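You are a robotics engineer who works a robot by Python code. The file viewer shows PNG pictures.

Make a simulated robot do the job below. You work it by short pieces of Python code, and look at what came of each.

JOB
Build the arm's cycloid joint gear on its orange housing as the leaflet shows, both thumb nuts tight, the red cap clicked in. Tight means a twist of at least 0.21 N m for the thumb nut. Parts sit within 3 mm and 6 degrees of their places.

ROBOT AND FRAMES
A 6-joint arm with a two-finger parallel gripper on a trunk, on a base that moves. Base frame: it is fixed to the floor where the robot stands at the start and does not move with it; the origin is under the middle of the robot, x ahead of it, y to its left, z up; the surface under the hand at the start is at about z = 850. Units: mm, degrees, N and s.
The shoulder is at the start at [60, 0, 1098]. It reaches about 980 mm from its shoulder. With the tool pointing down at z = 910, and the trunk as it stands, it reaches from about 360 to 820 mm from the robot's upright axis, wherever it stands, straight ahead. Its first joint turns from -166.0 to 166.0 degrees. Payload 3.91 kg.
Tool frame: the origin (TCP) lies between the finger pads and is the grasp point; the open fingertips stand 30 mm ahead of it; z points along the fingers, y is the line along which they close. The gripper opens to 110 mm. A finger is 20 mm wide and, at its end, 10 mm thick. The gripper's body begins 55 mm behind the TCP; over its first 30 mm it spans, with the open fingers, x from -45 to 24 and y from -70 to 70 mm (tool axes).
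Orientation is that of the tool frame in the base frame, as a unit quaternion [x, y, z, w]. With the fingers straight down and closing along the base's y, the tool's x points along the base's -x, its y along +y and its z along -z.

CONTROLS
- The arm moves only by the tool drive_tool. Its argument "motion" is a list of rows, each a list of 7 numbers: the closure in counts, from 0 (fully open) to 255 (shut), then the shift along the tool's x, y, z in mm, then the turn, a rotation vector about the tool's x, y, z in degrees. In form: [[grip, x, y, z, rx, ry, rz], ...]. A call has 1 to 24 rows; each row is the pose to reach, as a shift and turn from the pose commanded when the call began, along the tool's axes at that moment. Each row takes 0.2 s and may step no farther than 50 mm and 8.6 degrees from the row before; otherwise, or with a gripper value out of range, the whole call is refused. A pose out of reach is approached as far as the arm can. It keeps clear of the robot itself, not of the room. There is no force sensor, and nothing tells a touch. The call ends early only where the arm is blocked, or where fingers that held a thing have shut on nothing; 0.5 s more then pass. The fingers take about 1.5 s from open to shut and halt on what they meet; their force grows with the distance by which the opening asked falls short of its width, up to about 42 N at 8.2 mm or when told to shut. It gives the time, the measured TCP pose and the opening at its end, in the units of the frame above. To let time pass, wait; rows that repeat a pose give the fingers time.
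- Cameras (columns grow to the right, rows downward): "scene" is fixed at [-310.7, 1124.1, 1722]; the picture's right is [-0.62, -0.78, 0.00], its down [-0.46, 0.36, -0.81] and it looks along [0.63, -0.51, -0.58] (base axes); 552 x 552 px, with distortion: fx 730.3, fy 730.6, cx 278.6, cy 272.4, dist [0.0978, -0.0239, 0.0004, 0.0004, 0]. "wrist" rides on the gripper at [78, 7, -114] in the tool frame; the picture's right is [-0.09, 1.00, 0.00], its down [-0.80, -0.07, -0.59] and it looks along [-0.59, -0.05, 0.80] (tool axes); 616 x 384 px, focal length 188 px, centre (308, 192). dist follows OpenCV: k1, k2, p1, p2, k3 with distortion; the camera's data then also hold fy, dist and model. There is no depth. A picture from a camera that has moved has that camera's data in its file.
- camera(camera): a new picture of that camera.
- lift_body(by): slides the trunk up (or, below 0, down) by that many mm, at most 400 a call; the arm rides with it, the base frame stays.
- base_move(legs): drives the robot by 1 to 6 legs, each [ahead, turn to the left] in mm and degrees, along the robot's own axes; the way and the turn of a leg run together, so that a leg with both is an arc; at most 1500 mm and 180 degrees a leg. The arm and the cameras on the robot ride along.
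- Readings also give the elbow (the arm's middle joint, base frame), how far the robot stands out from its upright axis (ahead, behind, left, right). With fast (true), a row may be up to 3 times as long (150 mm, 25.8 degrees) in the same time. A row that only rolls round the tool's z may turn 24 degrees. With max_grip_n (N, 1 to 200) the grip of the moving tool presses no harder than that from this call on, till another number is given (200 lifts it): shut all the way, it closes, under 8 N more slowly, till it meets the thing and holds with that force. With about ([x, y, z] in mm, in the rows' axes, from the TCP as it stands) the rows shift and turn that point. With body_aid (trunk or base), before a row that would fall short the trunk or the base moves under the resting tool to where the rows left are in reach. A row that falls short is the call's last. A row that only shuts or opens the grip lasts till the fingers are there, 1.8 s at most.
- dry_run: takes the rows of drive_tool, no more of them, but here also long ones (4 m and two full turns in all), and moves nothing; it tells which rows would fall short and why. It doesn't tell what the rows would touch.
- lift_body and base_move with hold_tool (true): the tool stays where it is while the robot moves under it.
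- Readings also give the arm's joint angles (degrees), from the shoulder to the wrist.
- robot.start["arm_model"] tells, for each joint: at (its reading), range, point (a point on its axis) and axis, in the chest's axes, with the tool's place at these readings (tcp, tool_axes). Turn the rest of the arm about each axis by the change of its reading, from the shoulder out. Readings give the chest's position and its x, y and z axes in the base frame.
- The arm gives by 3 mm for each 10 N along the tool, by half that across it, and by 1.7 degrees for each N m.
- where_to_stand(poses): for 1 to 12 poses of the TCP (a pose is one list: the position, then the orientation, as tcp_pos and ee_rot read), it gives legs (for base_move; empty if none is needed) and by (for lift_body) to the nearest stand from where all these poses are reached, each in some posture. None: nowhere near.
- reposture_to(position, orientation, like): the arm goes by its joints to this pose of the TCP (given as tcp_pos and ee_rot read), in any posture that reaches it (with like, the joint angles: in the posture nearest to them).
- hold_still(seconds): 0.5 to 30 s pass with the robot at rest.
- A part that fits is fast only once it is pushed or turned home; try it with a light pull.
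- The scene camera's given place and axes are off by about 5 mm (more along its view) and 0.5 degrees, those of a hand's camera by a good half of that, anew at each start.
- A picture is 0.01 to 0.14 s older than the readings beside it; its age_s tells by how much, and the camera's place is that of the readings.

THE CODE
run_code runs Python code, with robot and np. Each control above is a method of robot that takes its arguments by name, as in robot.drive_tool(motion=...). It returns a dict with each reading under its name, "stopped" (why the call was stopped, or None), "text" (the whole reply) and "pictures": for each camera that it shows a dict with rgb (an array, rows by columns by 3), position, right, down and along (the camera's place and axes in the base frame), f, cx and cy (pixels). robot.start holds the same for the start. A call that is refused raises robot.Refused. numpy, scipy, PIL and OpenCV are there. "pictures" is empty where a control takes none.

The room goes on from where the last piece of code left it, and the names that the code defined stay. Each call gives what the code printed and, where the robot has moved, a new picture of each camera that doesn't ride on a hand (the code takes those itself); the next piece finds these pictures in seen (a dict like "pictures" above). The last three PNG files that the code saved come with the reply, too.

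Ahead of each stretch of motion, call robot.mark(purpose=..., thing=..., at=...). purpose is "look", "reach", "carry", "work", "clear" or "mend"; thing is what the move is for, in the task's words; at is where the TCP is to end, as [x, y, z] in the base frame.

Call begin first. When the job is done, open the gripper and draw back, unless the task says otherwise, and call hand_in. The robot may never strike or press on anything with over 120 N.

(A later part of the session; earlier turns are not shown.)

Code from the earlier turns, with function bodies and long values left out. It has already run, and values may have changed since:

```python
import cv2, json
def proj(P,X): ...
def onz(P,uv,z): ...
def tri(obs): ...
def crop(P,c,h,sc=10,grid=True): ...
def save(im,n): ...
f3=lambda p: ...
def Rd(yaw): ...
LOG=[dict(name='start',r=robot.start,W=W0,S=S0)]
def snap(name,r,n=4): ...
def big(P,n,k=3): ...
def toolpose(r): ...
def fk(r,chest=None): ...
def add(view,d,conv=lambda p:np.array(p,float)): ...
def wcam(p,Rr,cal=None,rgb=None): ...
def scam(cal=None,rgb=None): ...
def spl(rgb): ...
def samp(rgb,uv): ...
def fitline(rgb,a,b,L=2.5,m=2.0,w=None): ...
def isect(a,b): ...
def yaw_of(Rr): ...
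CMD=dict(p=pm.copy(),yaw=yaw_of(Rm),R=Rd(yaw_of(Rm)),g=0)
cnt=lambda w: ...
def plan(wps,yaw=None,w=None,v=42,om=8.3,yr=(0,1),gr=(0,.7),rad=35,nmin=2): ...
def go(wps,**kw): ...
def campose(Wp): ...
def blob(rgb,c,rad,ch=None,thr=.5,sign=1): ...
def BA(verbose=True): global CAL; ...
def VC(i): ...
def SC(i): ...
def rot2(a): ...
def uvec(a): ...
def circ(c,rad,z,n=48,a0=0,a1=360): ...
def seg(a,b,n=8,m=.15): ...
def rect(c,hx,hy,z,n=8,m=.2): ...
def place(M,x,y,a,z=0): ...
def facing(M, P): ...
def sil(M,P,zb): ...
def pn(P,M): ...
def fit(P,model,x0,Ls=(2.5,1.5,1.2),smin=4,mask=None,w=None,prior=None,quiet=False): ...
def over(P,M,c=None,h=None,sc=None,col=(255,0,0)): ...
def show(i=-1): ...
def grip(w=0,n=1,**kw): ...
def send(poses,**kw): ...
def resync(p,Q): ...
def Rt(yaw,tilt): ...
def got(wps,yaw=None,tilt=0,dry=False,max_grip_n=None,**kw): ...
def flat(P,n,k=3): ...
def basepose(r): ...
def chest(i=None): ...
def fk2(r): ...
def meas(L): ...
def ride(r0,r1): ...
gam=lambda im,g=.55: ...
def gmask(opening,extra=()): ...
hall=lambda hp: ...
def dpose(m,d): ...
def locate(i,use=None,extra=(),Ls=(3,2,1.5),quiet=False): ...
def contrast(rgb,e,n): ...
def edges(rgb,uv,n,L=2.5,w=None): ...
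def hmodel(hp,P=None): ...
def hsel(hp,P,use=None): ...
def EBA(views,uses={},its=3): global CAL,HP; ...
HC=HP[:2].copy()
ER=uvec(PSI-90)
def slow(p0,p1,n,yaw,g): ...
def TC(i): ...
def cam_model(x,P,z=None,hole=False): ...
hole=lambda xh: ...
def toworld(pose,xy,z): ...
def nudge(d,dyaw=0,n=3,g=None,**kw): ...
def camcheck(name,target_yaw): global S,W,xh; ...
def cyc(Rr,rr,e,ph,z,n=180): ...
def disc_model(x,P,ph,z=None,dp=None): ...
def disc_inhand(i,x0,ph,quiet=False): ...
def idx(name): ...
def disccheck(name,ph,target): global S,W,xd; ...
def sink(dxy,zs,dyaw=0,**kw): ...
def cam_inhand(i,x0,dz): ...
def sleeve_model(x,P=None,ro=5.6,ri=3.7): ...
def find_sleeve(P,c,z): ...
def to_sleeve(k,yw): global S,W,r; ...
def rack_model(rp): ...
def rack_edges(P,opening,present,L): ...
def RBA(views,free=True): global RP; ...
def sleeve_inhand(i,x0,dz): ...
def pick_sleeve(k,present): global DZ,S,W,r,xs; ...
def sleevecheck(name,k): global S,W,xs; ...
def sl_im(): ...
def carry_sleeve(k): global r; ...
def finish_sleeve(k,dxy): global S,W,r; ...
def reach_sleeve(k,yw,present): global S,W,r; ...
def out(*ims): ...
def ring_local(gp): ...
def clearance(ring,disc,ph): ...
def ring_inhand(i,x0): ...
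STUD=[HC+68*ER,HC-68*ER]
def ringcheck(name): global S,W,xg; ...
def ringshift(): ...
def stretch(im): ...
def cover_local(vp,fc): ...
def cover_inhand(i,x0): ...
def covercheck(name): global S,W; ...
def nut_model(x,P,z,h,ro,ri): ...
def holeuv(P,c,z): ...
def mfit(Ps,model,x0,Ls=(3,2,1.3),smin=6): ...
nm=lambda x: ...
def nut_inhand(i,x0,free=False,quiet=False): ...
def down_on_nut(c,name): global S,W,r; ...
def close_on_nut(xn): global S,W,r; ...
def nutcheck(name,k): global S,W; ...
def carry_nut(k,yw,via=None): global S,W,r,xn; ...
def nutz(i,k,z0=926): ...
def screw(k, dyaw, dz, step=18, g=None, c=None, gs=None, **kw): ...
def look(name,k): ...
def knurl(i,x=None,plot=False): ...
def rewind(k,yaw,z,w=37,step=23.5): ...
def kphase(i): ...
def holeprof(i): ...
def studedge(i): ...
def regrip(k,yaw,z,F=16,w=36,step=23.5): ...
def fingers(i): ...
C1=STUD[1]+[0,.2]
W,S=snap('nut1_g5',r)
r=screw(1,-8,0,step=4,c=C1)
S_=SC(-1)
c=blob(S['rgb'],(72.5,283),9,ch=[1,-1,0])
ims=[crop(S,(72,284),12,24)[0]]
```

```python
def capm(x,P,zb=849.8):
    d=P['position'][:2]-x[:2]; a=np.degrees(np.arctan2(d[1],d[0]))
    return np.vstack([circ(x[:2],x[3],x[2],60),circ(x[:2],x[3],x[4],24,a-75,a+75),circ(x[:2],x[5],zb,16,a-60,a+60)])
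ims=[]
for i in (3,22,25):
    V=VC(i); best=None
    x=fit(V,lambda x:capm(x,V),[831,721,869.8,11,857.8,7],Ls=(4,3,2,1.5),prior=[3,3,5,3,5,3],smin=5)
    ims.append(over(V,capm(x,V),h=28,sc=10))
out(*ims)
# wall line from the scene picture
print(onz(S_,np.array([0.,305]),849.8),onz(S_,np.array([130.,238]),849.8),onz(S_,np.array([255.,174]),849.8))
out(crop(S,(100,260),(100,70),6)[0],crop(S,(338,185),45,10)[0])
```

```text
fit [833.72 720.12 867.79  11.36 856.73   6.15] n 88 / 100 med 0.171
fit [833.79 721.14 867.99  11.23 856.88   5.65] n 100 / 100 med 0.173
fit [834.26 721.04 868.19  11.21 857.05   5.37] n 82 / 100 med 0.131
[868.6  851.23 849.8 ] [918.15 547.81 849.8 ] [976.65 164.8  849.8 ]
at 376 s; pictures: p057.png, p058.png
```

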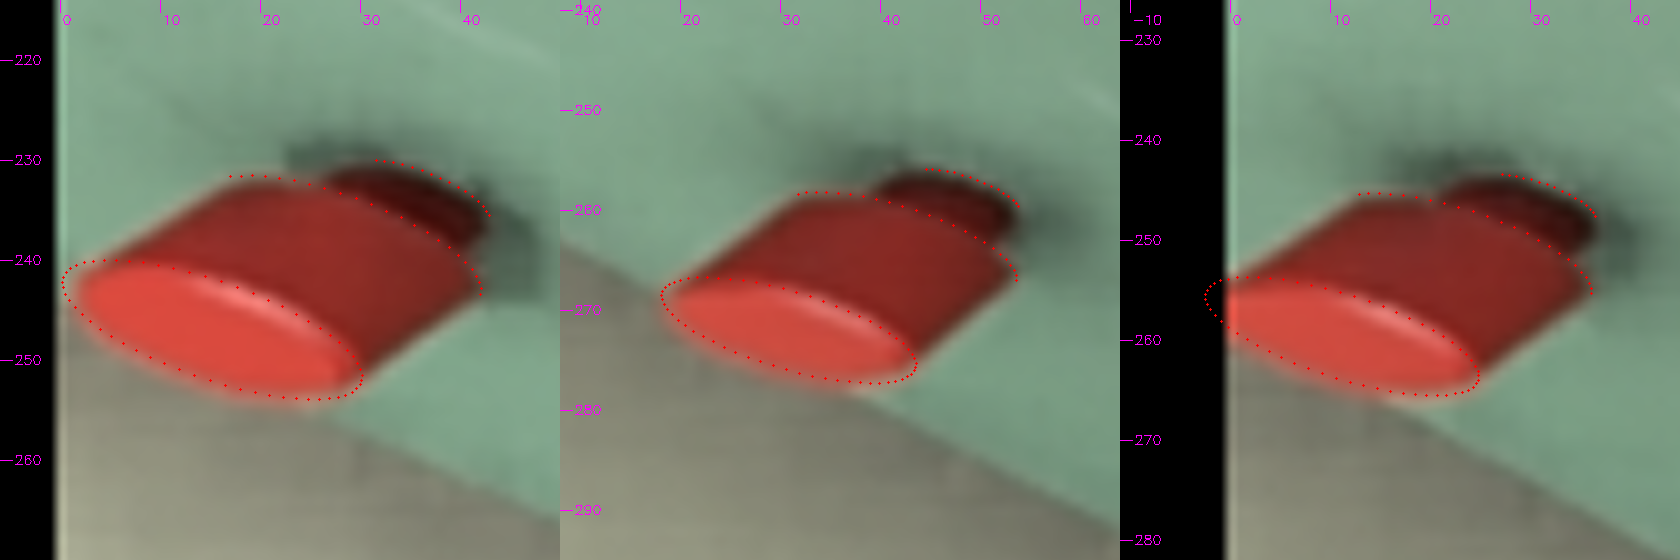

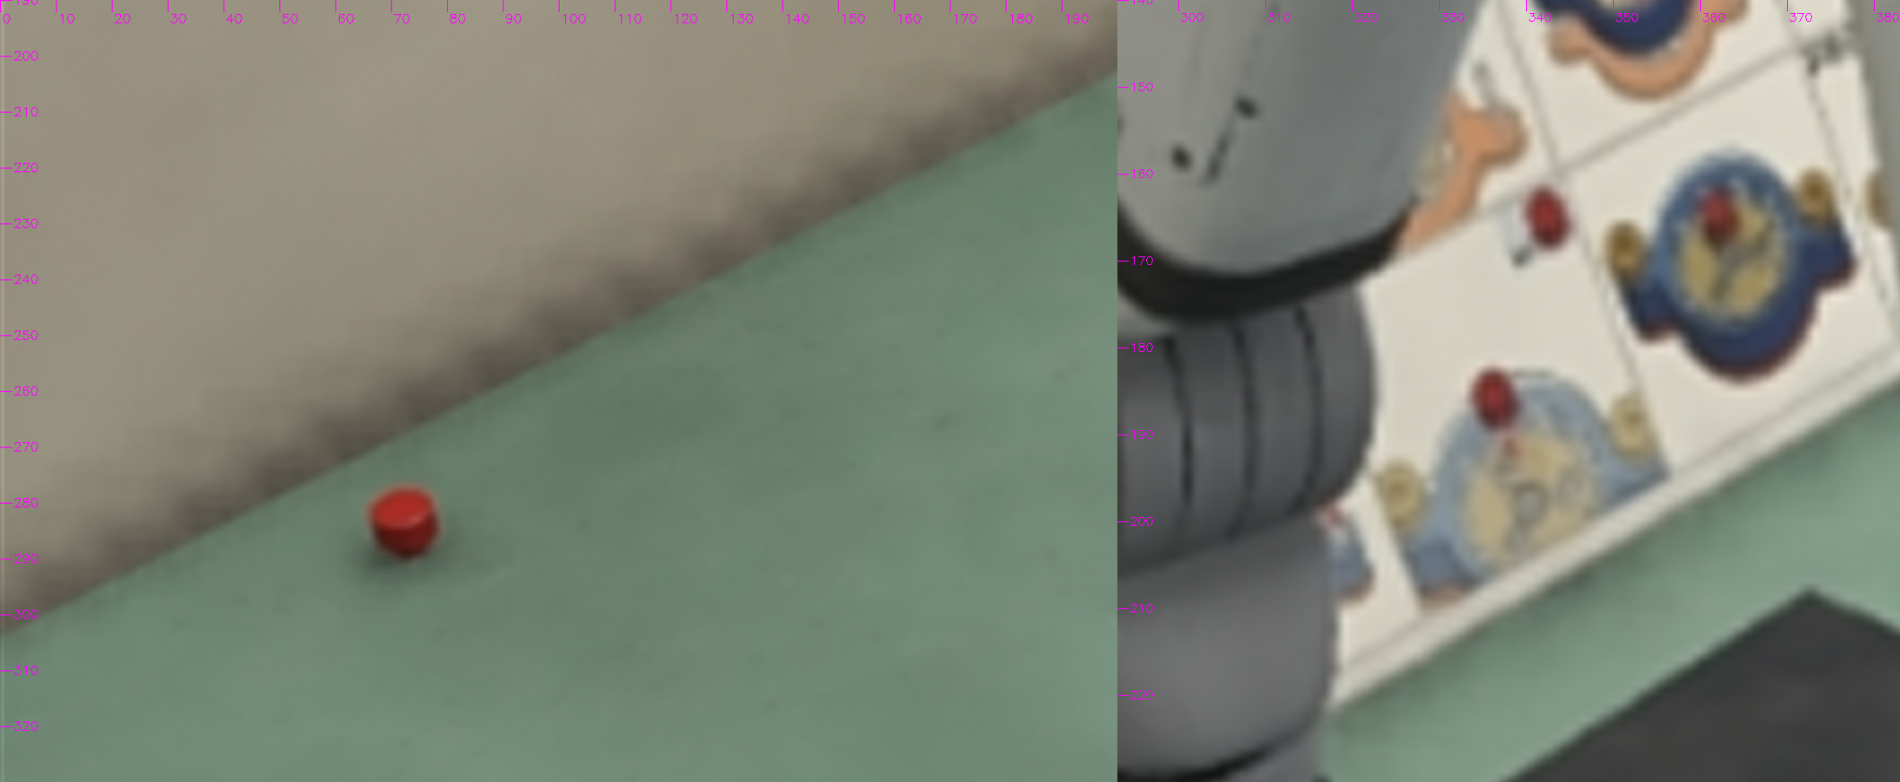

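```python
h=uvec(9.25)[:2]
for i,L in enumerate(LOG):
    rr=L['r']
    if i>=19 and 'stands out' in rr and L.get('cmd') and (i%3==0 or 'grip' in L['name']):
        p,Q=toolpose(rr); b=np.array(rr['robot x, y, heading'])
        print(i,L['name'],p,round(yaw_of(Q),0),'open',rr['opening'],'ext',round(rr['stands out'][0]-(p[:2]-b[:2])@uvec(b[2])[:2],1),'to edge',round((np.array([891.5,721])-p[:2])@h))
E=np.array([onz(S_,np.array(q,float),849.8) for q in ((0,303.6),(50,278.6),(100,253),(150,228),(200,202.8))]); print(E,(E[:,:2]-[833,721])@uvec(8.45)[:2])
out(*[LOG[i]['W']['rgb'] for i in (0,1,7)])
out(*[LOG[i]['W']['rgb'] for i in (8,19,46)])
out(*[LOG[i]['W']['rgb'] for i in (9,10,76)])
```

```text
21 tipped [500.7 608.9 904.2] 8.0 open 35.6 ext 51.3 to edge 404
24 b [505.7 598.6 880.8] 97.0 open 19.1 ext 57.1 to edge 400
27 camA_2 [491.7 377.2 928.4] 98.0 open 19.2 ext 58.6 to edge 450
30 camA_rel [493.1 378.4 902.5] 98.0 open 25.4 ext 58.1 to edge 448
32 silver_grip [650.2 -63.7 880.3] -50.0 open 72.3 ext 61.5 to edge 364
33 silver_lift [649.  -63.5 886.4] -50.0 open 72.3 ext 61.6 to edge 365
36 silver_3 [491.6 380.8 903.1] -71.0 open 72.3 ext 60.2 to edge 449
39 camB_grip [503.4 677.6 880.2] -120.0 open 19.1 ext 80.6 to edge 390
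42 camB_2 [491.4 386.7 926.7] 37.0 open 19.1 ext 60.4 to edge 449
45 camB_rel [492.2 386.5 911.8] 38.0 open 26.3 ext 58.6 to edge 448
47 brass_grip [622.1 744.9 881.1] 38.0 open 72.1 ext 55.5 to edge 262
48 brass_lift [622.7 745.8 888.7] 38.0 open 72.1 ext 55.8 to edge 261
51 brass_rel [490.3 385.3 911.5] 28.0 open 79.0 ext 57.7 to edge 450
54 sl0_grip [463.  805.1 899.5] 72.0 open 11.3 ext 61.8 to edge 409
57 sl0_2 [494.3 361.6 942.4] 72.0 open 11.3 ext 62.6 to edge 450
60 sl0_rel [492.5 363.1 920.5] 72.0 open 16.4 ext 63.1 to edge 451
62 sl1_grip [417.1 796.9 900.2] 39.0 open 11.5 ext 60.4 to edge 456
63 sl1_lift [416.6 798.1 924.5] 39.0 open 11.6 ext 60.7 to edge 456
66 sl1_4 [506.6 395.9 921.4] 39.0 open 11.4 ext 58.9 to edge 432
69 sl2_grip [373.3 791.2 900. ] 0.0 open 11.2 ext 58.6 to edge 500
72 sl2_3 [469.7 388.8 936.7] -0.0 open 11.2 ext 58.5 to edge 470
75 stack [504.6 392.8 972.5] 0.0 open 110.1 ext 58.4 to edge 435
77 ring_grip [696.9 589.  887. ] -6.0 open 104.0 ext 48.9 to edge 213
78 ring_lift [698.1 589.7 895.9] -6.0 open 103.6 ext 47.6 to edge 212
81 ring_3 [491.1 383.7 927.9] -82.0 open 103.6 ext 67.2 to edge 449
84 ring_rel [491.7 383.7 909.3] -82.0 open 110.3 ext 70.6 to edge 449
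87 cover_grip [603.9 137.  891.1] -88.0 open 25.6 ext 60.7 to edge 378
90 cover_2 [491.1 382.8 954.1] -81.0 open 25.6 ext 59.3 to edge 450
93 nutA_down [465.1 172.3 882.2] 18.0 open 36.0 ext 59.0 to edge 509
94 nut_grip [463.8 171.8 882.6] 18.0 open 27.2 ext 59.4 to edge 510
96 nut0_over [500.6 315.  955.1] 137.0 open 27.2 ext 65.9 to edge 451
99 nut0_on2 [501.6 315.6 944.2] 137.0 open 27.2 ext 64.8 to edge 450
102 nut0_rw1 [499.3 315.6 941.6] 137.0 open 37.1 ext 66.1 to edge 452
105 nut0_t4 [500.5 315.8 940.3] 173.0 open 26.8 ext 100.9 to edge 451
108 nut0_g4 [501.6 316.  940.5] 137.0 open 27.4 ext 64.8 to edge 450
111 nut0_t7 [500.1 316.6 939.9] 173.0 open 27.4 ext 101.1 to edge 451
114 nut0_t9 [501.2 314.7 938.3] -51.0 open 27.0 ext 61.4 to edge 451
117 nutB_hover [701.7 338.  906.7] -45.0 open 45.8 ext 60.7 to edge 249
119 nut_grip [704.1 338.2 883.8] -45.0 open 27.6 ext 60.3 to edge 246
120 nut_lift [703.3 337.2 889.5] -45.0 open 27.6 ext 60.3 to edge 247
123 nut1_t1 [480.6 450.6 943.8] -168.0 open 27.7 ext 103.7 to edge 449
126 nut1_g3 [480.3 449.7 940.4] 156.0 open 26.8 ext 89.2 to edge 449
129 nut1_t4 [480.8 450.7 938.5] -168.0 open 27.0 ext 103.5 to edge 449
132 nut1_t6 [480.8 449.7 938.8] -118.0 open 26.6 ext 78.7 to edge 449
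[[872.7  849.6  849.8 ]
 [888.27 743.3  849.8 ]
 [907.19 624.6  849.8 ]
 [925.78 493.87 849.8 ]
 [946.82 348.02 849.8 ]] [58.17 57.94 59.22 58.4  57.77]
at 376 s; pictures: p059.png, p060.png, p061.png
```

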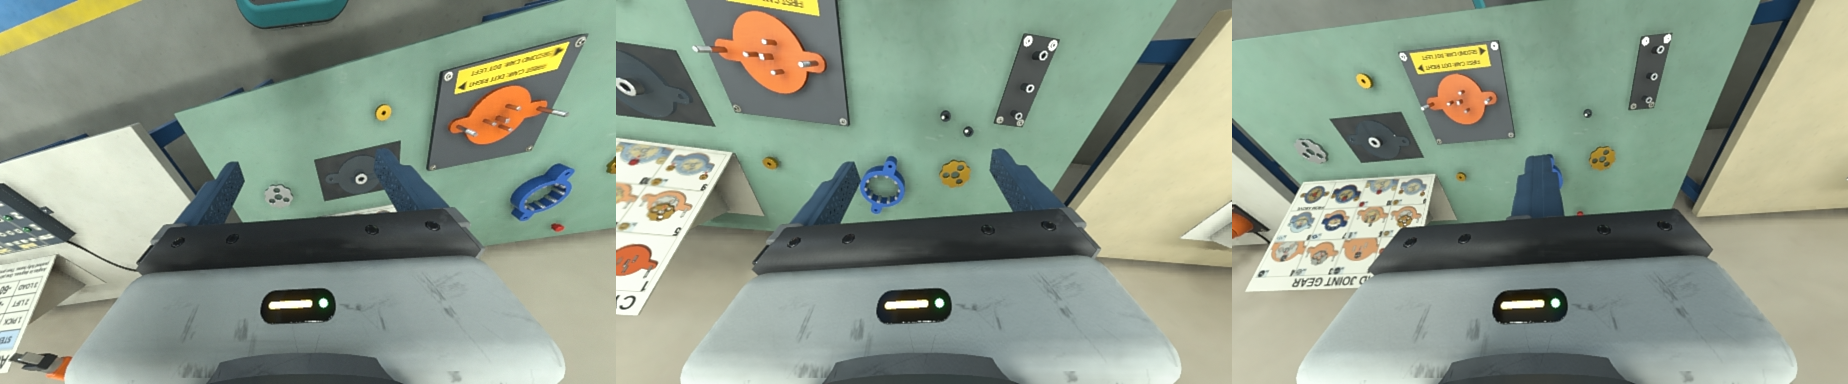

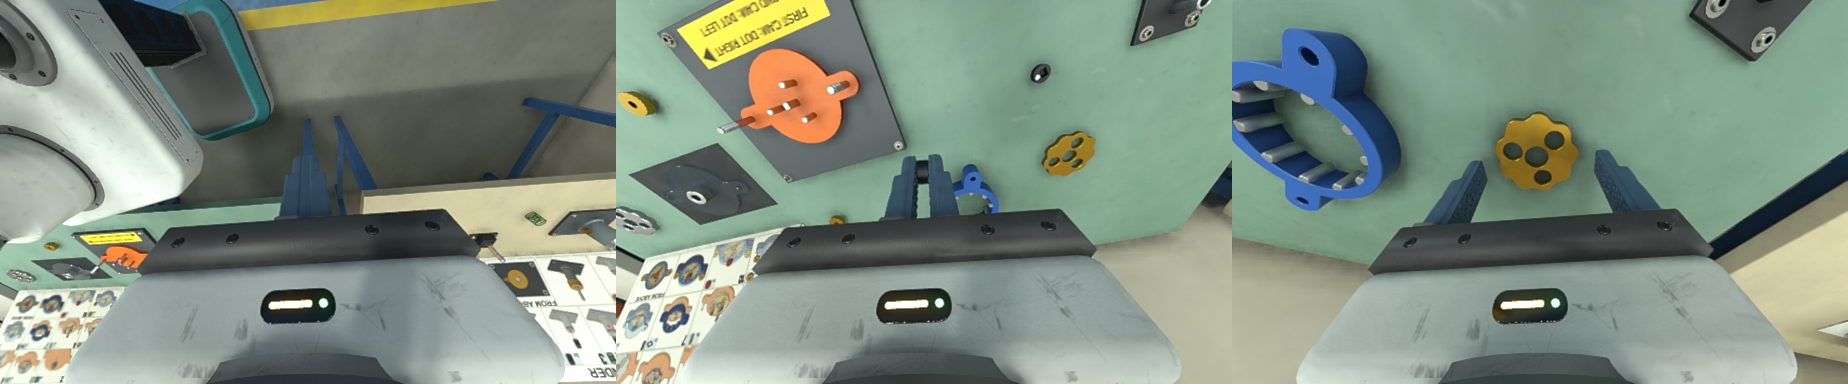

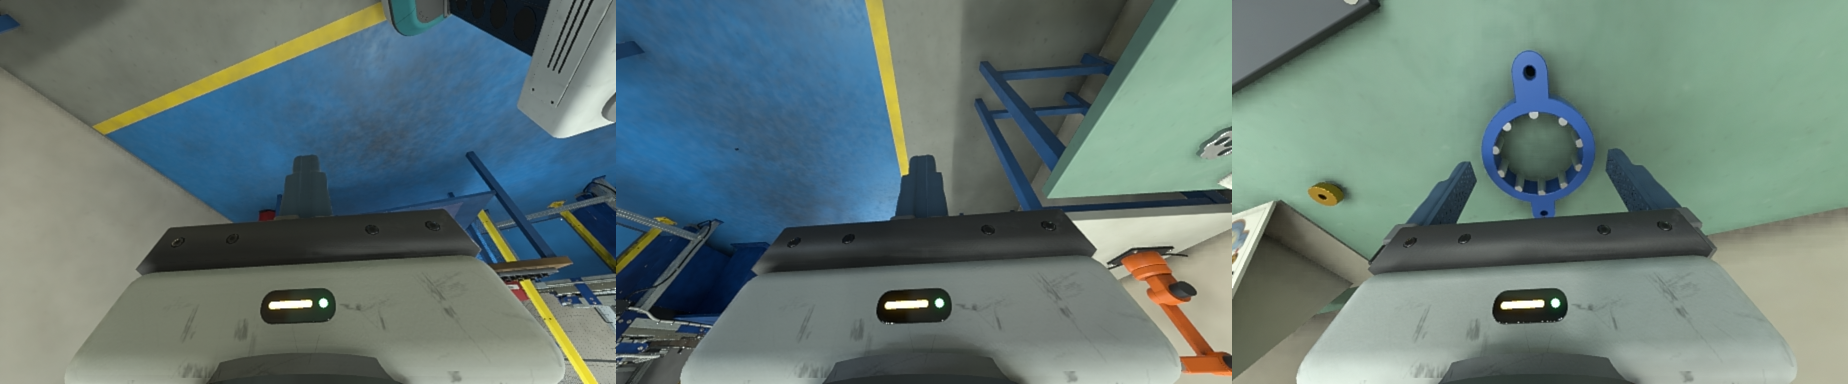

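```python
nrm=uvec(8.45)[:2]; tg=uvec(98.45)[:2]; CAP=np.array([833.,721.])
ims=[]
for i,c,hh in ((10,(500,35),40),(7,(455,205),30),(1,(480,200),40),(8,(560,170),50)):
    V=VC(i); im,(u0,v0,sc)=crop(V,c,hh,int(240/hh))
    im=np.ascontiguousarray(gam(im))
    for d,col in ((58,(255,0,0)),(158,(0,255,0))):
        X=np.array([[*(CAP+nrm*d+tg*t),0] for t in np.arange(-2500,2500,25)]); X=X[(X-V['position'])@V['along']>100]
        for u,v in proj(V,X):
            if abs(u)<2000 and abs(v)<2000: cv2.circle(im,(int((u-u0)*sc),int((v-v0)*sc)),1,col,-1)
    ims.append(im)
out(*ims)
out(crop(LOG[0]['S'],(470,60),(80,60),8)[0])
```

```text
at 376 s; pictures: p062.png, p063.png
```

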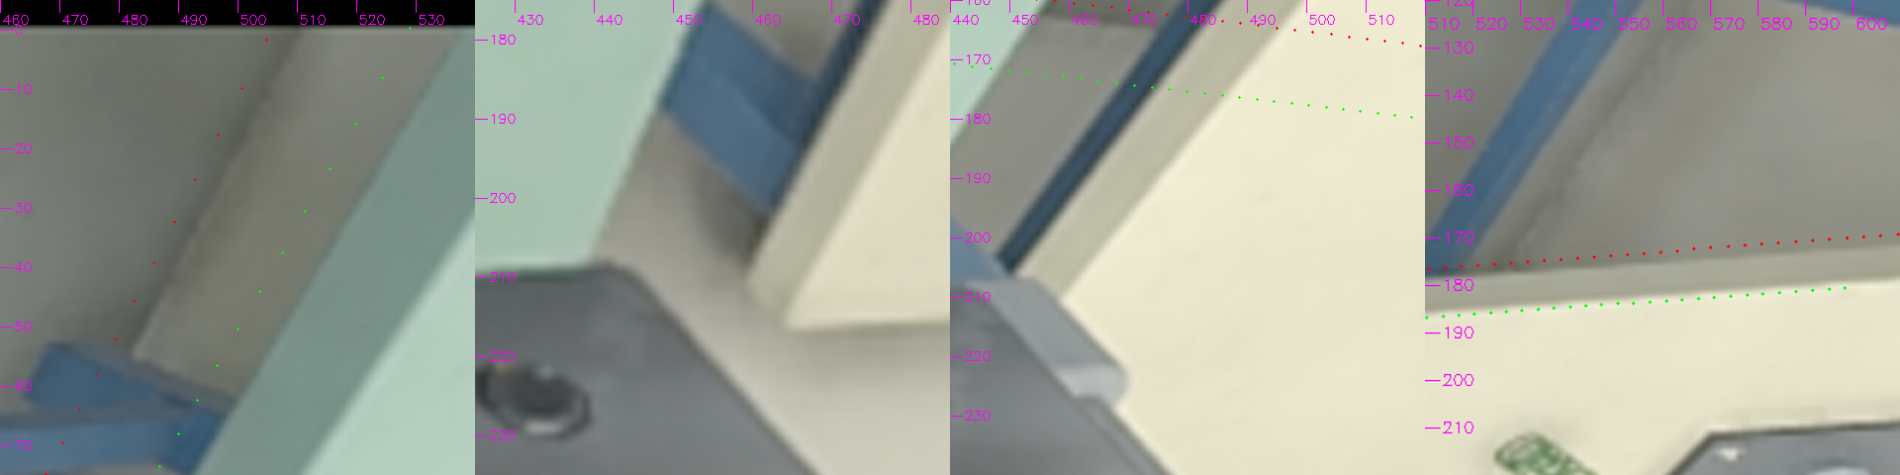

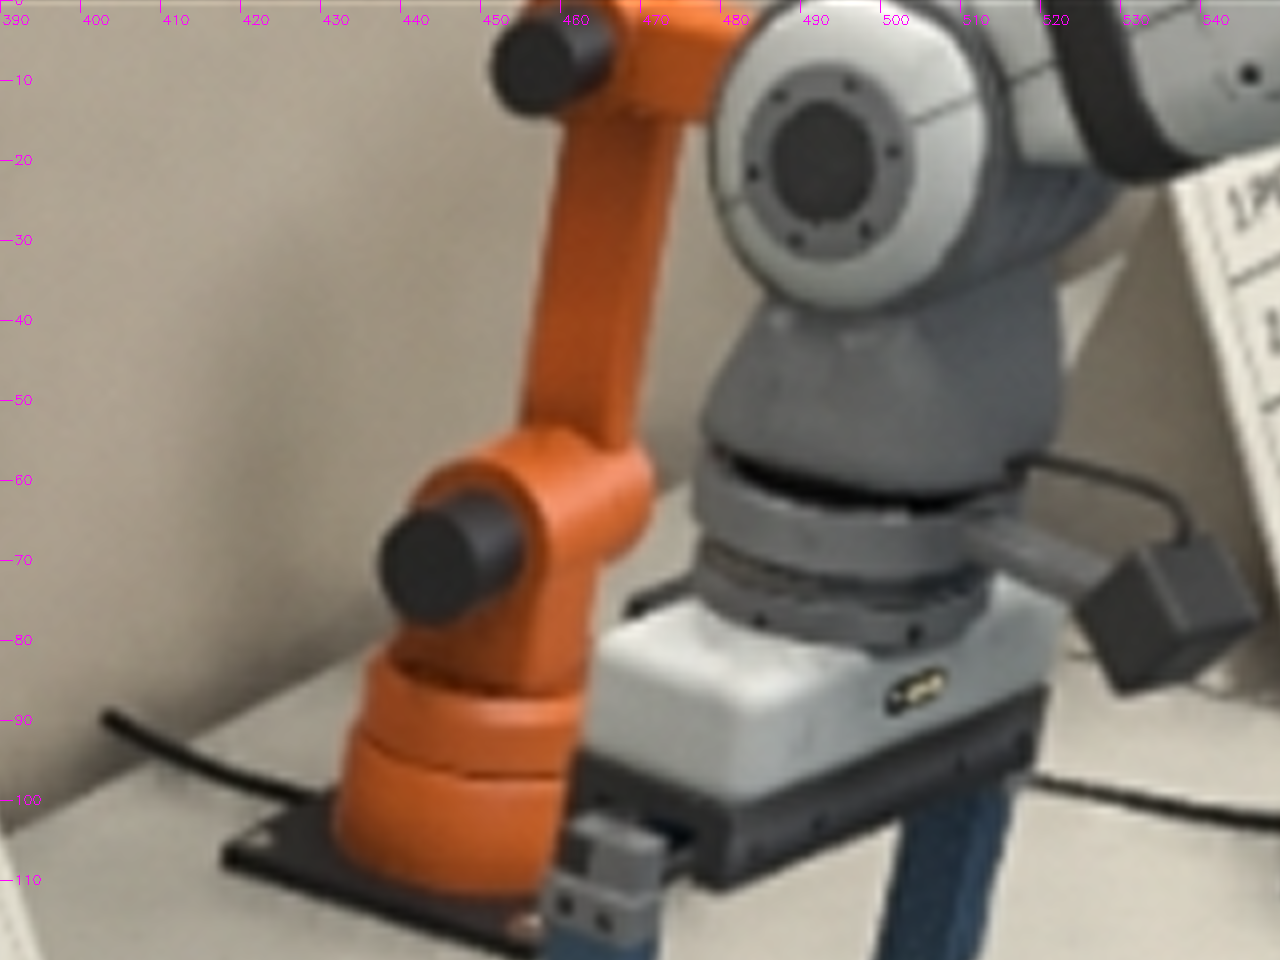

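```python
robot.mark(purpose='clear',thing='second thumb nut',at=[*STUD[1],960])
r=grip(38)
look('nut1_rel',1); print(kphase(-1))
robot.mark(purpose='reach',thing='red cap',at=[*CAP,888])
ps=plan([(*CMD['p'][:2],975),(*(CAP-nrm*4),958),(*CAP,915)],yaw=-10,w=42,v=36,rad=30,yr=(.06,.8)); ps+=slow(ps[-1][0],(*CAP,908),3,-10,cnt(42))
print(len(ps),send(ps,dry=True)); r=send(ps)
W,S=snap('cap_hover',r); show()
V=VC(-1); xc=fit(V,lambda x:circ(x[:2],x[2],868,60),[*CAP,11.2],Ls=(4,3,2,1.5),mask=gmask(r['opening']+1),smin=6)
out(cv2.resize(W['rgb'],None,fx=2,fy=2),over(V,capm([*xc[:2],868,xc[2],856.8,6.5],V)))
```

```text
t 376.5 cmd [480.62 449.93 938.7 ] -127.0 err [0.48 0.97 1.  ] rot err [-0.15  0.05 -0.02] open 37.8 J [15.7, 17.7, 0.0, 138.7, -0.2, 23.6, 120.7] stopped None
fit [ 0.28 -1.71  0.24  0.   -0.01 -0.14] n 29 / 140 med 0.029
pose [481.48 449.56 938.81] vs cmd [ 0.86 -0.37  0.11] [-0.09  0.02 -0.2 ]
nut bottom [481.47 449.51 906.41] off [ 0.85 -0.22] slip [ 0.9  -0.21]
nut top, lat [922.11   0.65] in hand [  1.79  -0.31 -19.  ]
[(1323, 6.8), (335, 6.3)]
23 every row is in reach
t 381.3 cmd [833. 721. 908.] -10 err [ 1.1 -0.4  1.8] rot err [ 0.13  0.22 -0.21] open 40.9 J [-9.3, 64.5, 0.0, 50.6, 0.2, 65.1, 28.6] stopped None
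tcp [ 1.1 -0.4  1.8] cam [ 0.91 -0.05  1.21] fk [ 0.69 -0.34  0.09]
fit [832.35 721.27  10.9 ] n 60 / 60 med 0.101
at 381 s; pictures: scene, p064.png, p065.png
```

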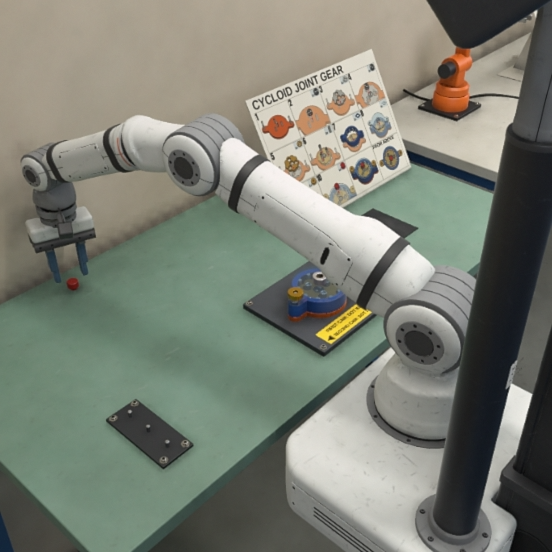

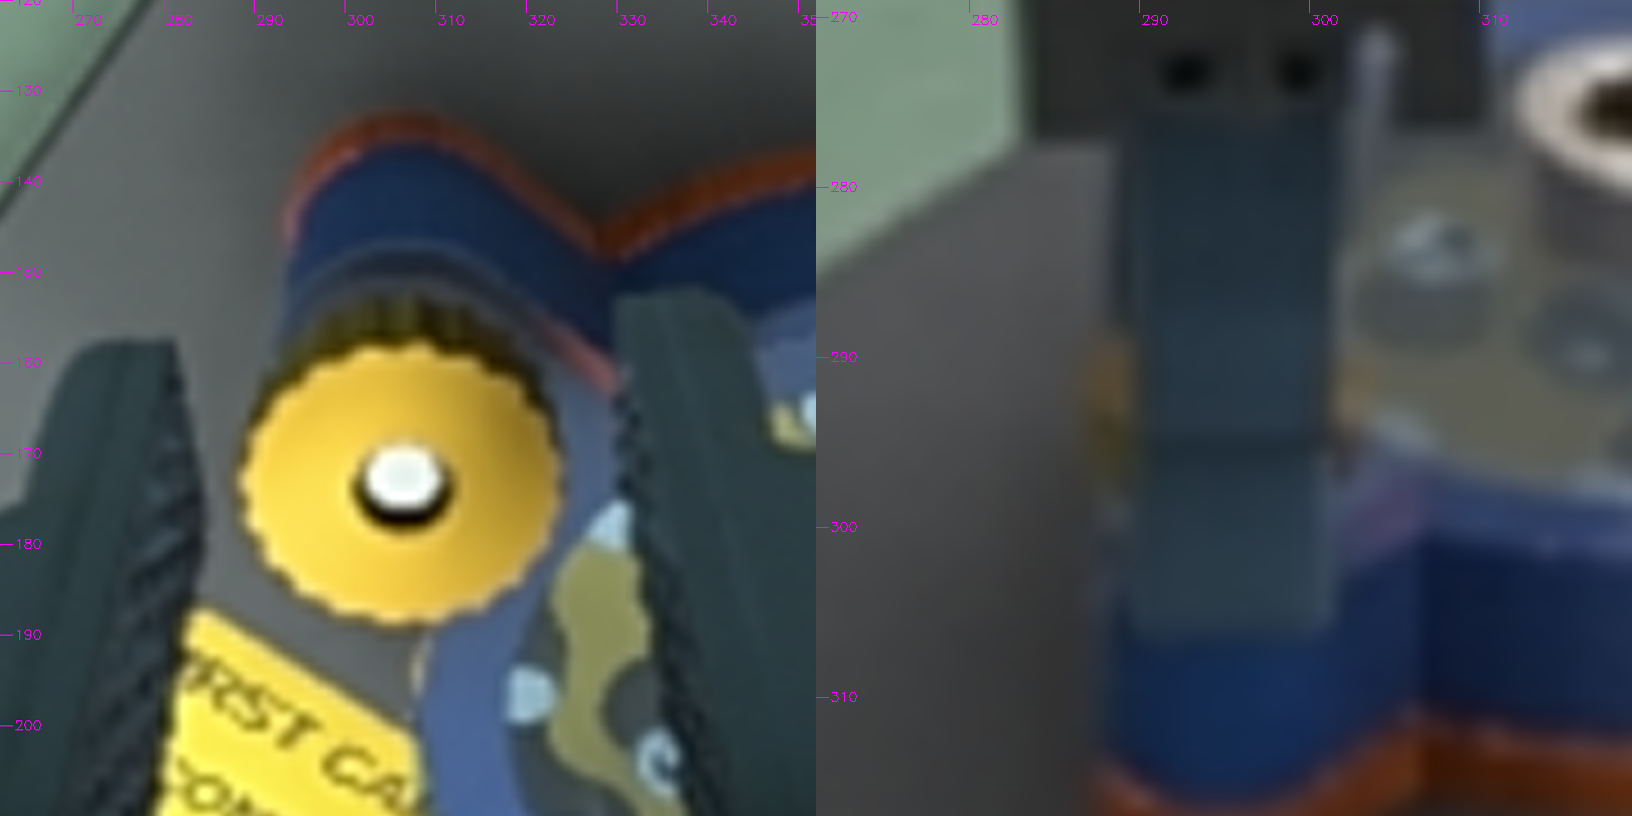

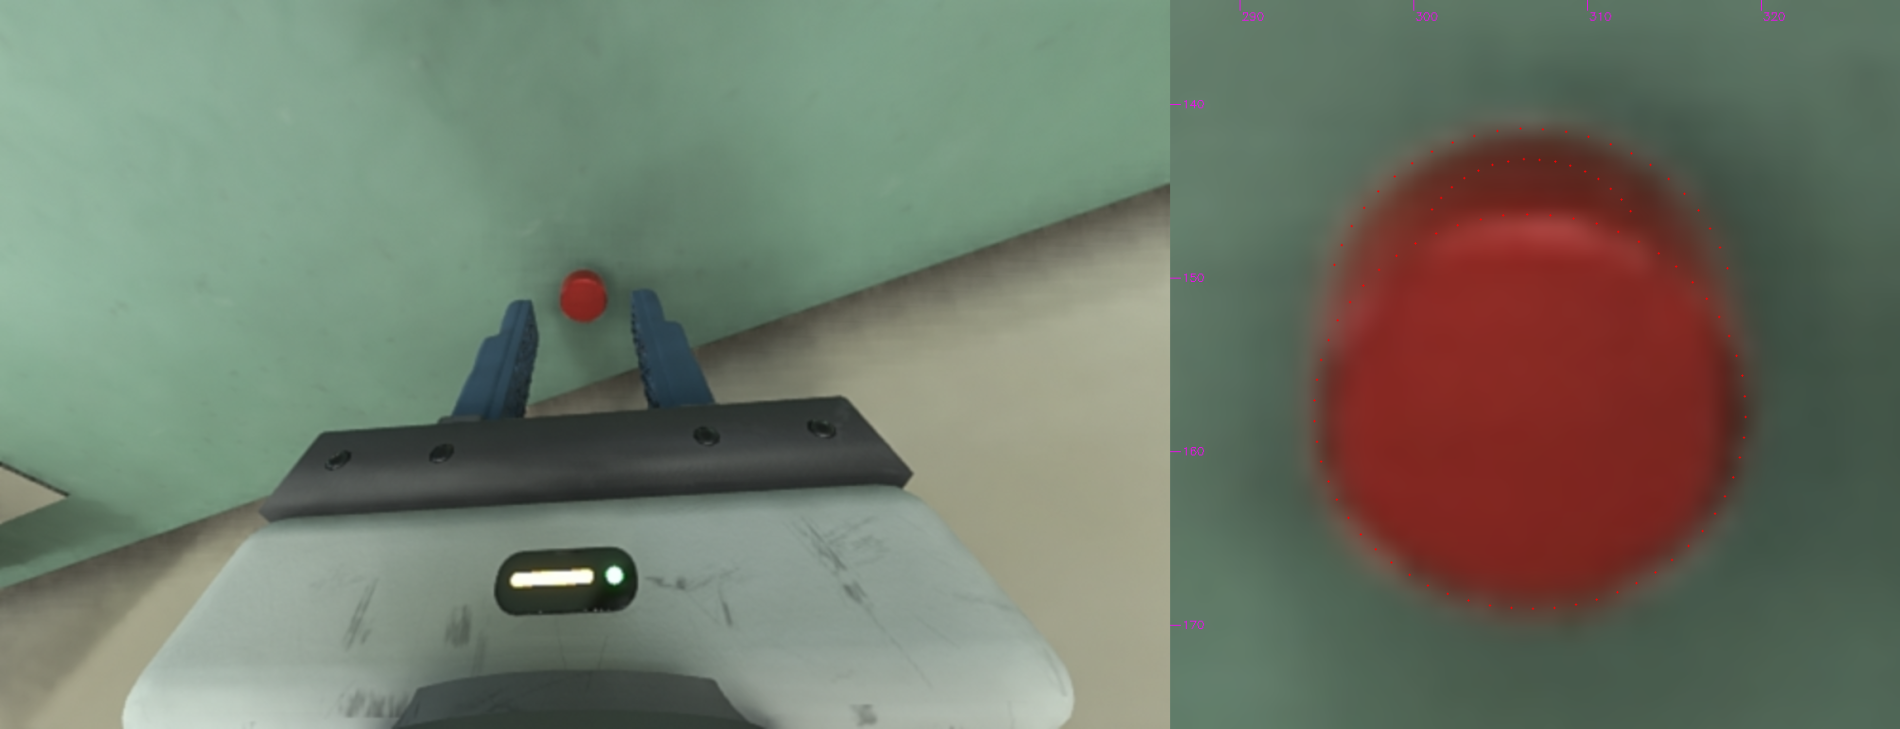

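```python
c=np.array([832.1,721.45])
r=go([(*c,902),(*c,888.0)],w=30,v=5,rad=6,max_grip_n=10)
W,S=snap('cap_down',r); show()
def caph(x): return np.vstack([circ(x[:2],10.9,x[2],50,-105,105),circ(x[:2],10.9,x[2]-11.2,30,110,250)])
def cap_inhand(i,x0,free=False,quiet=False):
    P=TC(i); m=gmask(LOG[i]['r']['opening']+1)
    if free: return fit(P,caph,x0,mask=m,quiet=quiet,smin=6)
    return np.r_[fit(P,lambda x:caph([x[0],x[1],x0[2]]),x0[:2],mask=m,quiet=quiet,smin=6),x0[2]]
dz=(meas(LOG[-1])[0][2]+CMD['p'][2]+.7)/2-868
xk=cap_inhand(-1,[0,0,-dz]); cap_inhand(-1,xk,True); print(xk)
# hub centre from recent views
hubs=[]; ims=[over(TC(-1),caph(xk),h=40)]
for n_ in ('nut1_over','nut1_on','nut0_t10','nut0_t8','nut1_t4','nut1_t3'):
    i=idx(n_); V=VC(i); m=gmask(LOG[i]['r']['opening']+1)
    x=fit(V,lambda x:np.vstack([circ(x[:2],x[2],920.3,48),circ(x[:2],x[3],920.3,36)]),[*(HC+[.18,.45]),12.75,7.3],mask=m,smin=8,quiet=True); print(n_,x[:2]-HC,x[2:]); hubs.append(x)
    if n_ in('nut1_on','nut0_t10'): ims.append(over(V,np.vstack([circ(x[:2],x[2],920.3,48),circ(x[:2],x[3],920.3,36)])))
out(*ims)
```

```text
t 382.9 cmd [832.1  721.45 888.  ] -10.0 err [ 0.5  -0.05 -0.1 ] rot err [ 0.03  0.34 -0.21] open 31.9 J [-9.4, 66.1, 0.0, 50.5, 0.2, 63.6, 28.7] stopped None
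tcp [ 0.5  -0.05 -0.1 ] cam [ 1.39  0.95 -0.4 ] fk [ 0.33 -0.49  0.06]
fit [-1.19 -1.28] n 76 / 80 med 0.271
fit [  0.36  -1.44 -23.14] n 80 / 80 med 0.108
[ -1.19  -1.28 -20.26]
nut1_over [0.03 0.73] [12.43  7.48]
nut1_on [0.29 0.7 ] [12.39  7.54]
nut0_t10 [0.39 0.55] [12.41  7.54]
nut0_t8 [0.66 0.76] [12.42  7.6 ]
nut1_t4 [ 0.16 -0.11] [12.53  7.44]
nut1_t3 [ 0.26 -0.04] [12.53  7.39]
at 383 s; pictures: scene, p066.png
```

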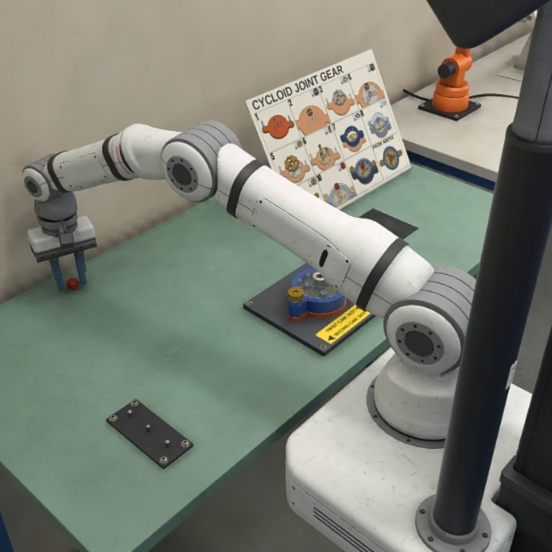

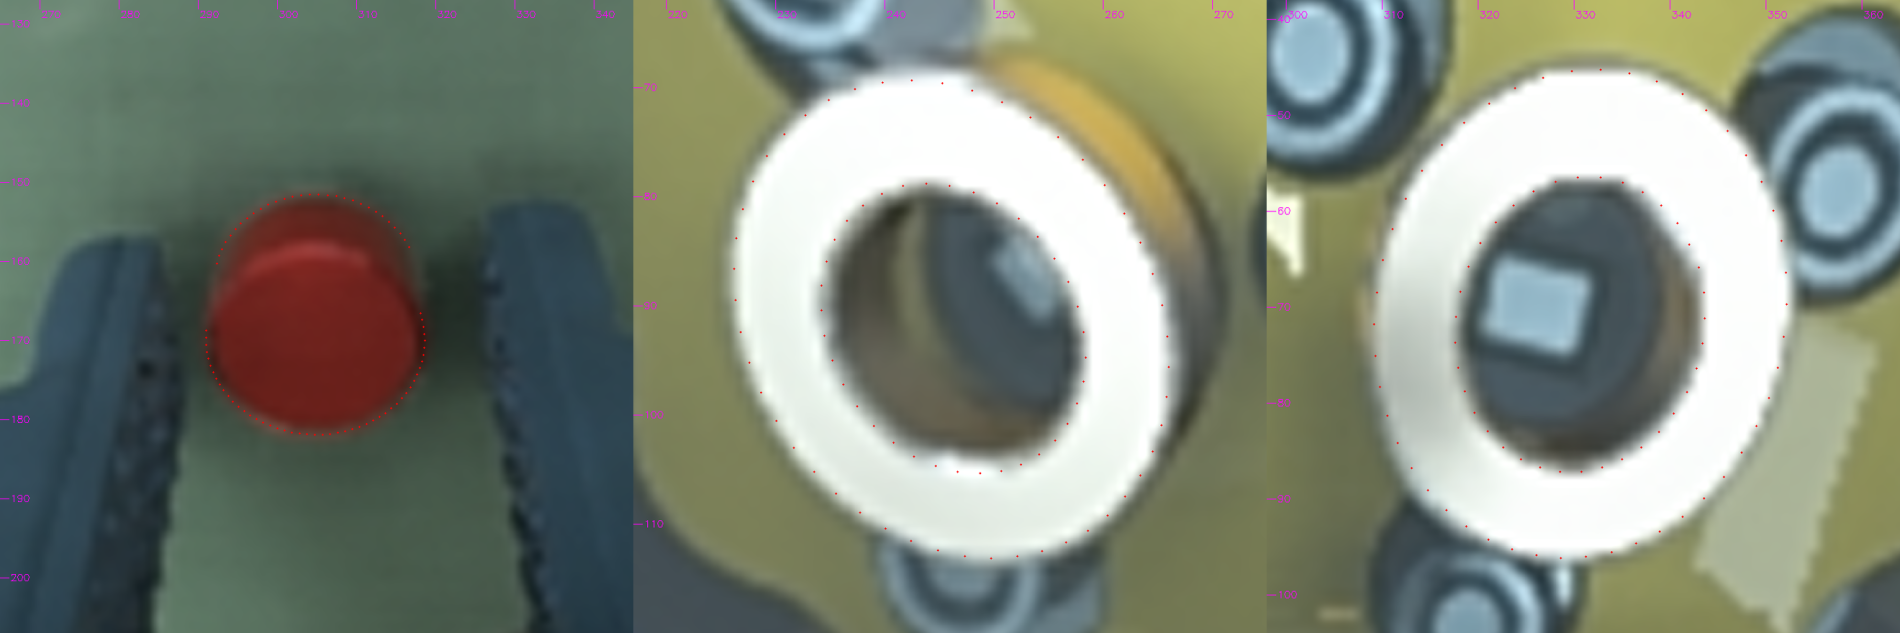

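```python
HUB=np.mean(hubs,0)[:2]; print(HUB-HC)
p=CMD['p']+np.r_[rot2(CMD['yaw'])@xk[:2]*.65,0]
r=send([(p,CMD['yaw'],cnt(26)),(p,CMD['yaw'],255)],max_grip_n=10); W,S=snap('cap_grip',r); show()
dz=(meas(LOG[-1])[0][2]+meas(LOG[-2])[0][2]+CMD['p'][2]+.5)/3-868
xk=cap_inhand(-1,[0,0,-dz]); cap_inhand(-1,xk,True); print(xk)
assert 19<r['opening']<24
robot.mark(purpose='carry',thing='red cap',at=[*HUB,955])
r=nudge([-1,0,8],n=3); W,S=snap('cap_lift',r); x=cap_inhand(-1,xk); cap_inhand(-1,xk,True)
out(over(TC(-2),caph(xk),h=30),over(TC(-1),caph(xk),h=30),crop(S,(72,280),20,20)[0])
```

```text
[0.3  0.43]
t 384.4 cmd [831.19 720.77 888.  ] -10.0 err [0.21 0.03 1.8 ] rot err [ 0.03  0.34 -0.1 ] open 21.0 J [-9.3, 65.7, 0.0, 51.4, 0.2, 63.2, 28.6] stopped None
tcp [0.21 0.03 1.8 ] cam [0.65 0.98 0.32] fk [-0.83 -1.94 -0.15]
fit [0.22 0.15] n 45 / 80 med 0.1
fit [  0.78   0.1  -21.39] n 47 / 80 med 0.077
[  0.22   0.15 -20.32]
t 385.4 cmd [830.19 720.77 896.  ] -10.0 err [-0.19  1.23  0.3 ] rot err [ 0.03  0.34 -0.21] open 21.0 J [-9.4, 65.0, 0.0, 51.6, 0.2, 63.7, 28.7] stopped None
fit [0.17 0.09] n 45 / 80 med 0.136
fit [  0.91   0.01 -21.7 ] n 46 / 80 med 0.077
at 385 s; pictures: scene, p067.png
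```

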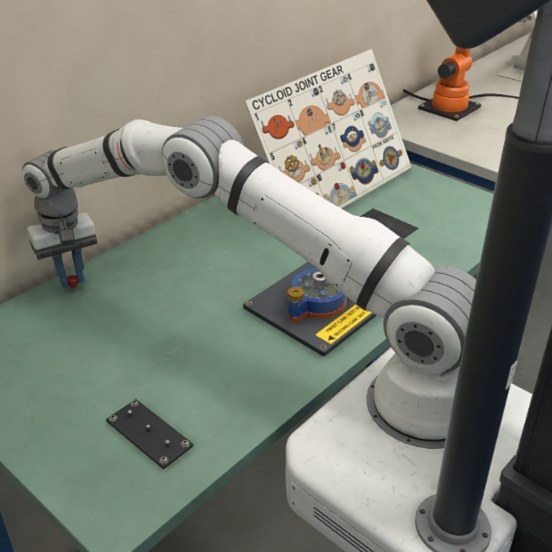

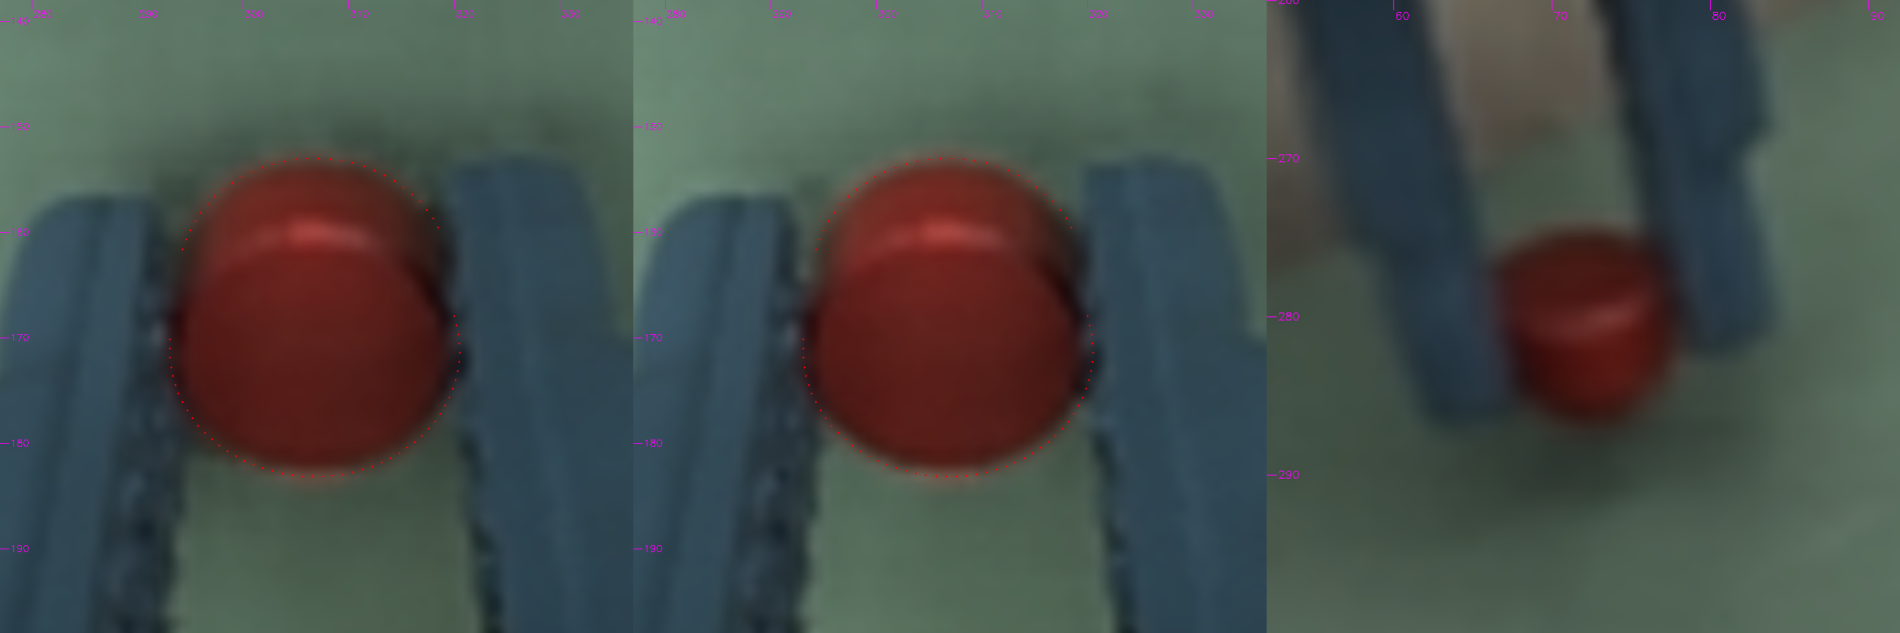

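```python
CH=18.2
def capcheck(name,pic=True):
    global W,S
    W,S=snap(name,r,6); P=TC(-1); x=cap_inhand(-1,xk,quiet=True)
    V=VC(-1); ex=[proj(P,circ(xk[:2],13,xk[2])[:,:3]),proj(V,np.vstack([circ(HC,53,907),circ(HC,53,862)])[:,:3])]
    E=np.vstack([circ(HC+t*ER,15,z,12) for t in np.linspace(-68,68,9) for z in(862,923)])[:,:3]; E=E[(E-V['position'])@V['along']>30]; ex.append(proj(V,E))
    LOG[-1]['extra']=ex; pp,Q=locate(-1,use=('label','plate'),extra=ex)
    hb=toworld((pp,Q),xk[:2],xk[2]-CH); print('stem bottom',hb,'head bottom',round(hb[2]+7,2),'off',hb[:2]-HUB,'slip',x[:2]-xk[:2])
    V=VC(-1); lat=uvec(CMD['yaw']+90)[:2]
    y=fit(V,lambda y:np.vstack([circ(HUB+lat*y[1],10.85,y[0],50,CMD['yaw']-105,CMD['yaw']+105),circ(HUB+lat*y[1],10.85,y[0]-11.2,30,CMD['yaw']+110,CMD['yaw']+250)]),[hb[2]+CH,0],mask=gmask(r['opening']+1),smin=6,quiet=True); print('cap top if on axis',y)
    uv=proj(SC(-1),np.array([[*HUB,925]]))[0]
    if pic: out(crop(W,(307,160),45,9)[0],crop(S,uv,22,18)[0])
    return hb,x[:2]-xk[:2]
yw=-43; t=HUB-rot2(yw)@xk[:2]+[0,.15]; zt=920.3+3.5+CH-xk[2]
ps=plan([(*(CMD['p'][:2]-[25,20]),965),(*t,982),(*t,zt+6)],yaw=yw,v=34,rad=35,yr=(.2,.9)); ps+=slow(ps[-1][0],(*t,zt),min(5,24-len(ps)),yw,255)
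print(len(ps)); r=send(ps); hb,sl=capcheck('cap_over')
```

```text
23
t 390.0 cmd [490.64 383.09 962.32] -43 err [-1.24  0.51  0.58] rot err [ 0.04  0.11 -0.07] open 21.0 J [26.3, 16.2, 0.0, 134.4, 0.1, 29.4, 25.9] stopped None
fit [ 0.27 -1.35  0.39  0.32 -0.04 -0.06] n 124 / 160 med 0.118
pose [489.21 381.64 963.26] vs cmd [-1.43 -1.45  0.94] [ 0.37  0.01 -0.15]
stem bottom [489.47 381.85 924.74] head bottom 931.74 off [-1.43 -1.05] slip [-0.09 -0.17]
cap top if on axis [942.32  -1.97]
at 390 s; pictures: scene, p068.png
```

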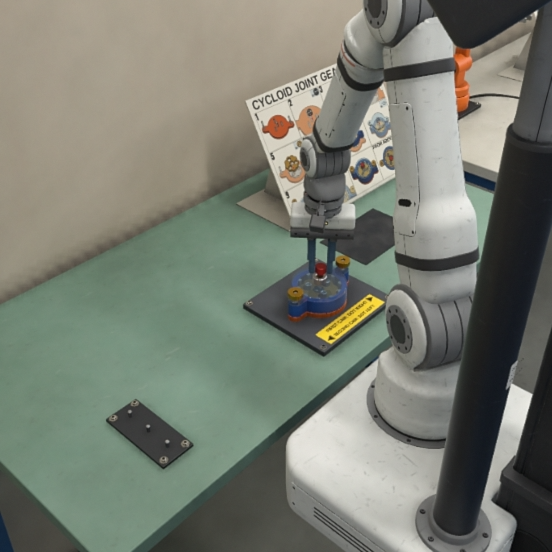

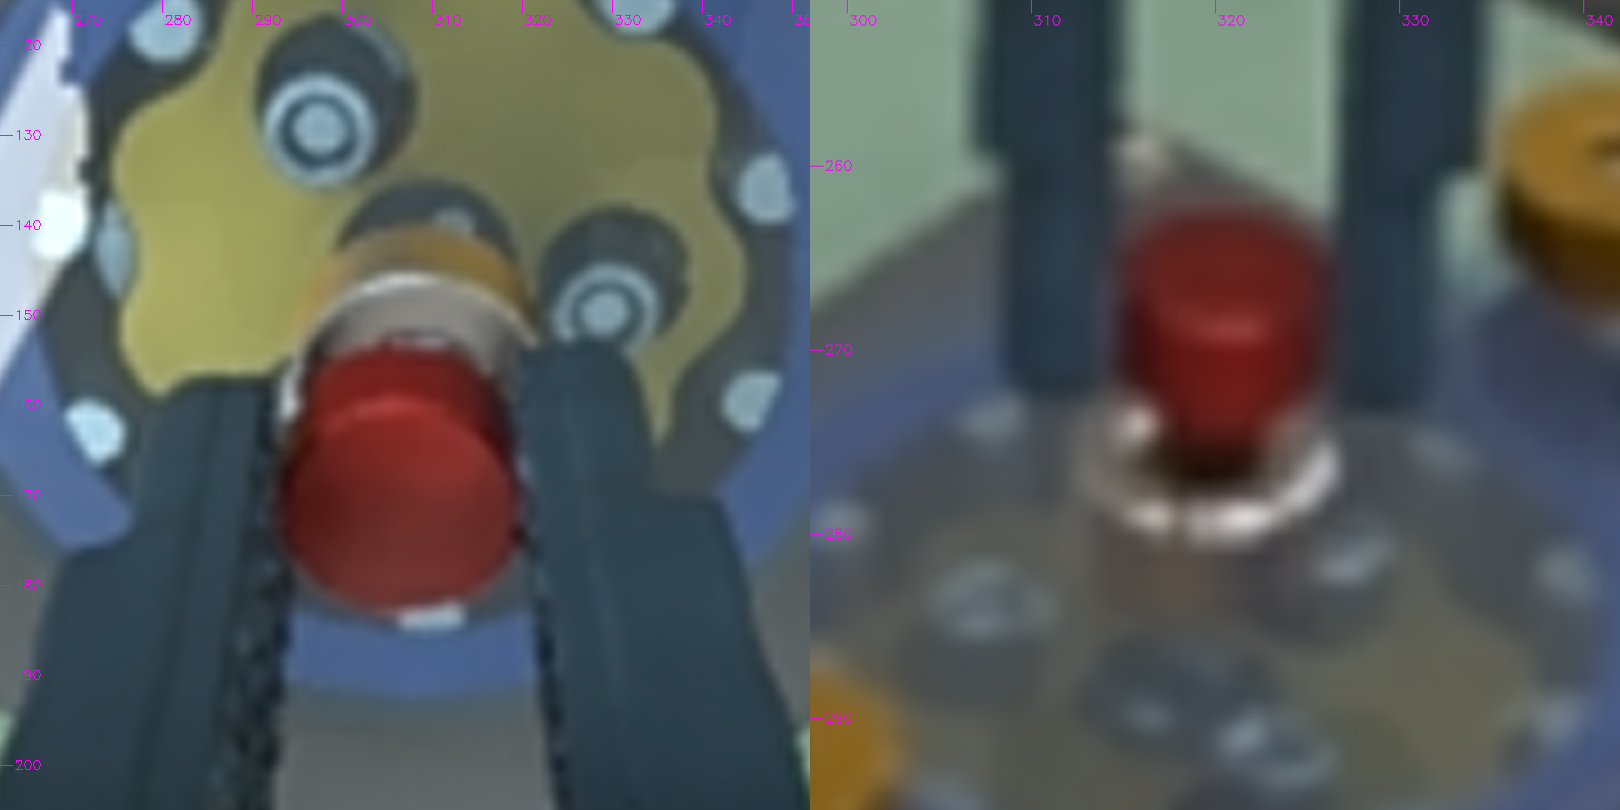

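```python
r=sink([.85,.7],[.8,1.8,2.6,3.0]); hb,sl=capcheck('cap_2')
```

```text
t 391.1 cmd [491.49 383.79 959.32] -43 err [-0.59  0.91 -0.32] rot err [ 0.04  0.11 -0.07] open 21.0 J [26.0, 16.8, 0.0, 134.4, 0.0, 28.8, 26.2] stopped None
fit [ 0.34 -0.55  0.64  0.33 -0.03 -0.07] n 123 / 160 med 0.091
pose [491.2  383.55 959.61] vs cmd [-0.29 -0.24  0.29] [ 0.33  0.02 -0.13]
stem bottom [491.45 383.73 921.09] head bottom 928.09 off [0.55 0.83] slip [-0.07 -0.15]
cap top if on axis [938.95   0.74]
at 391 s; pictures: scene, p069.png
```

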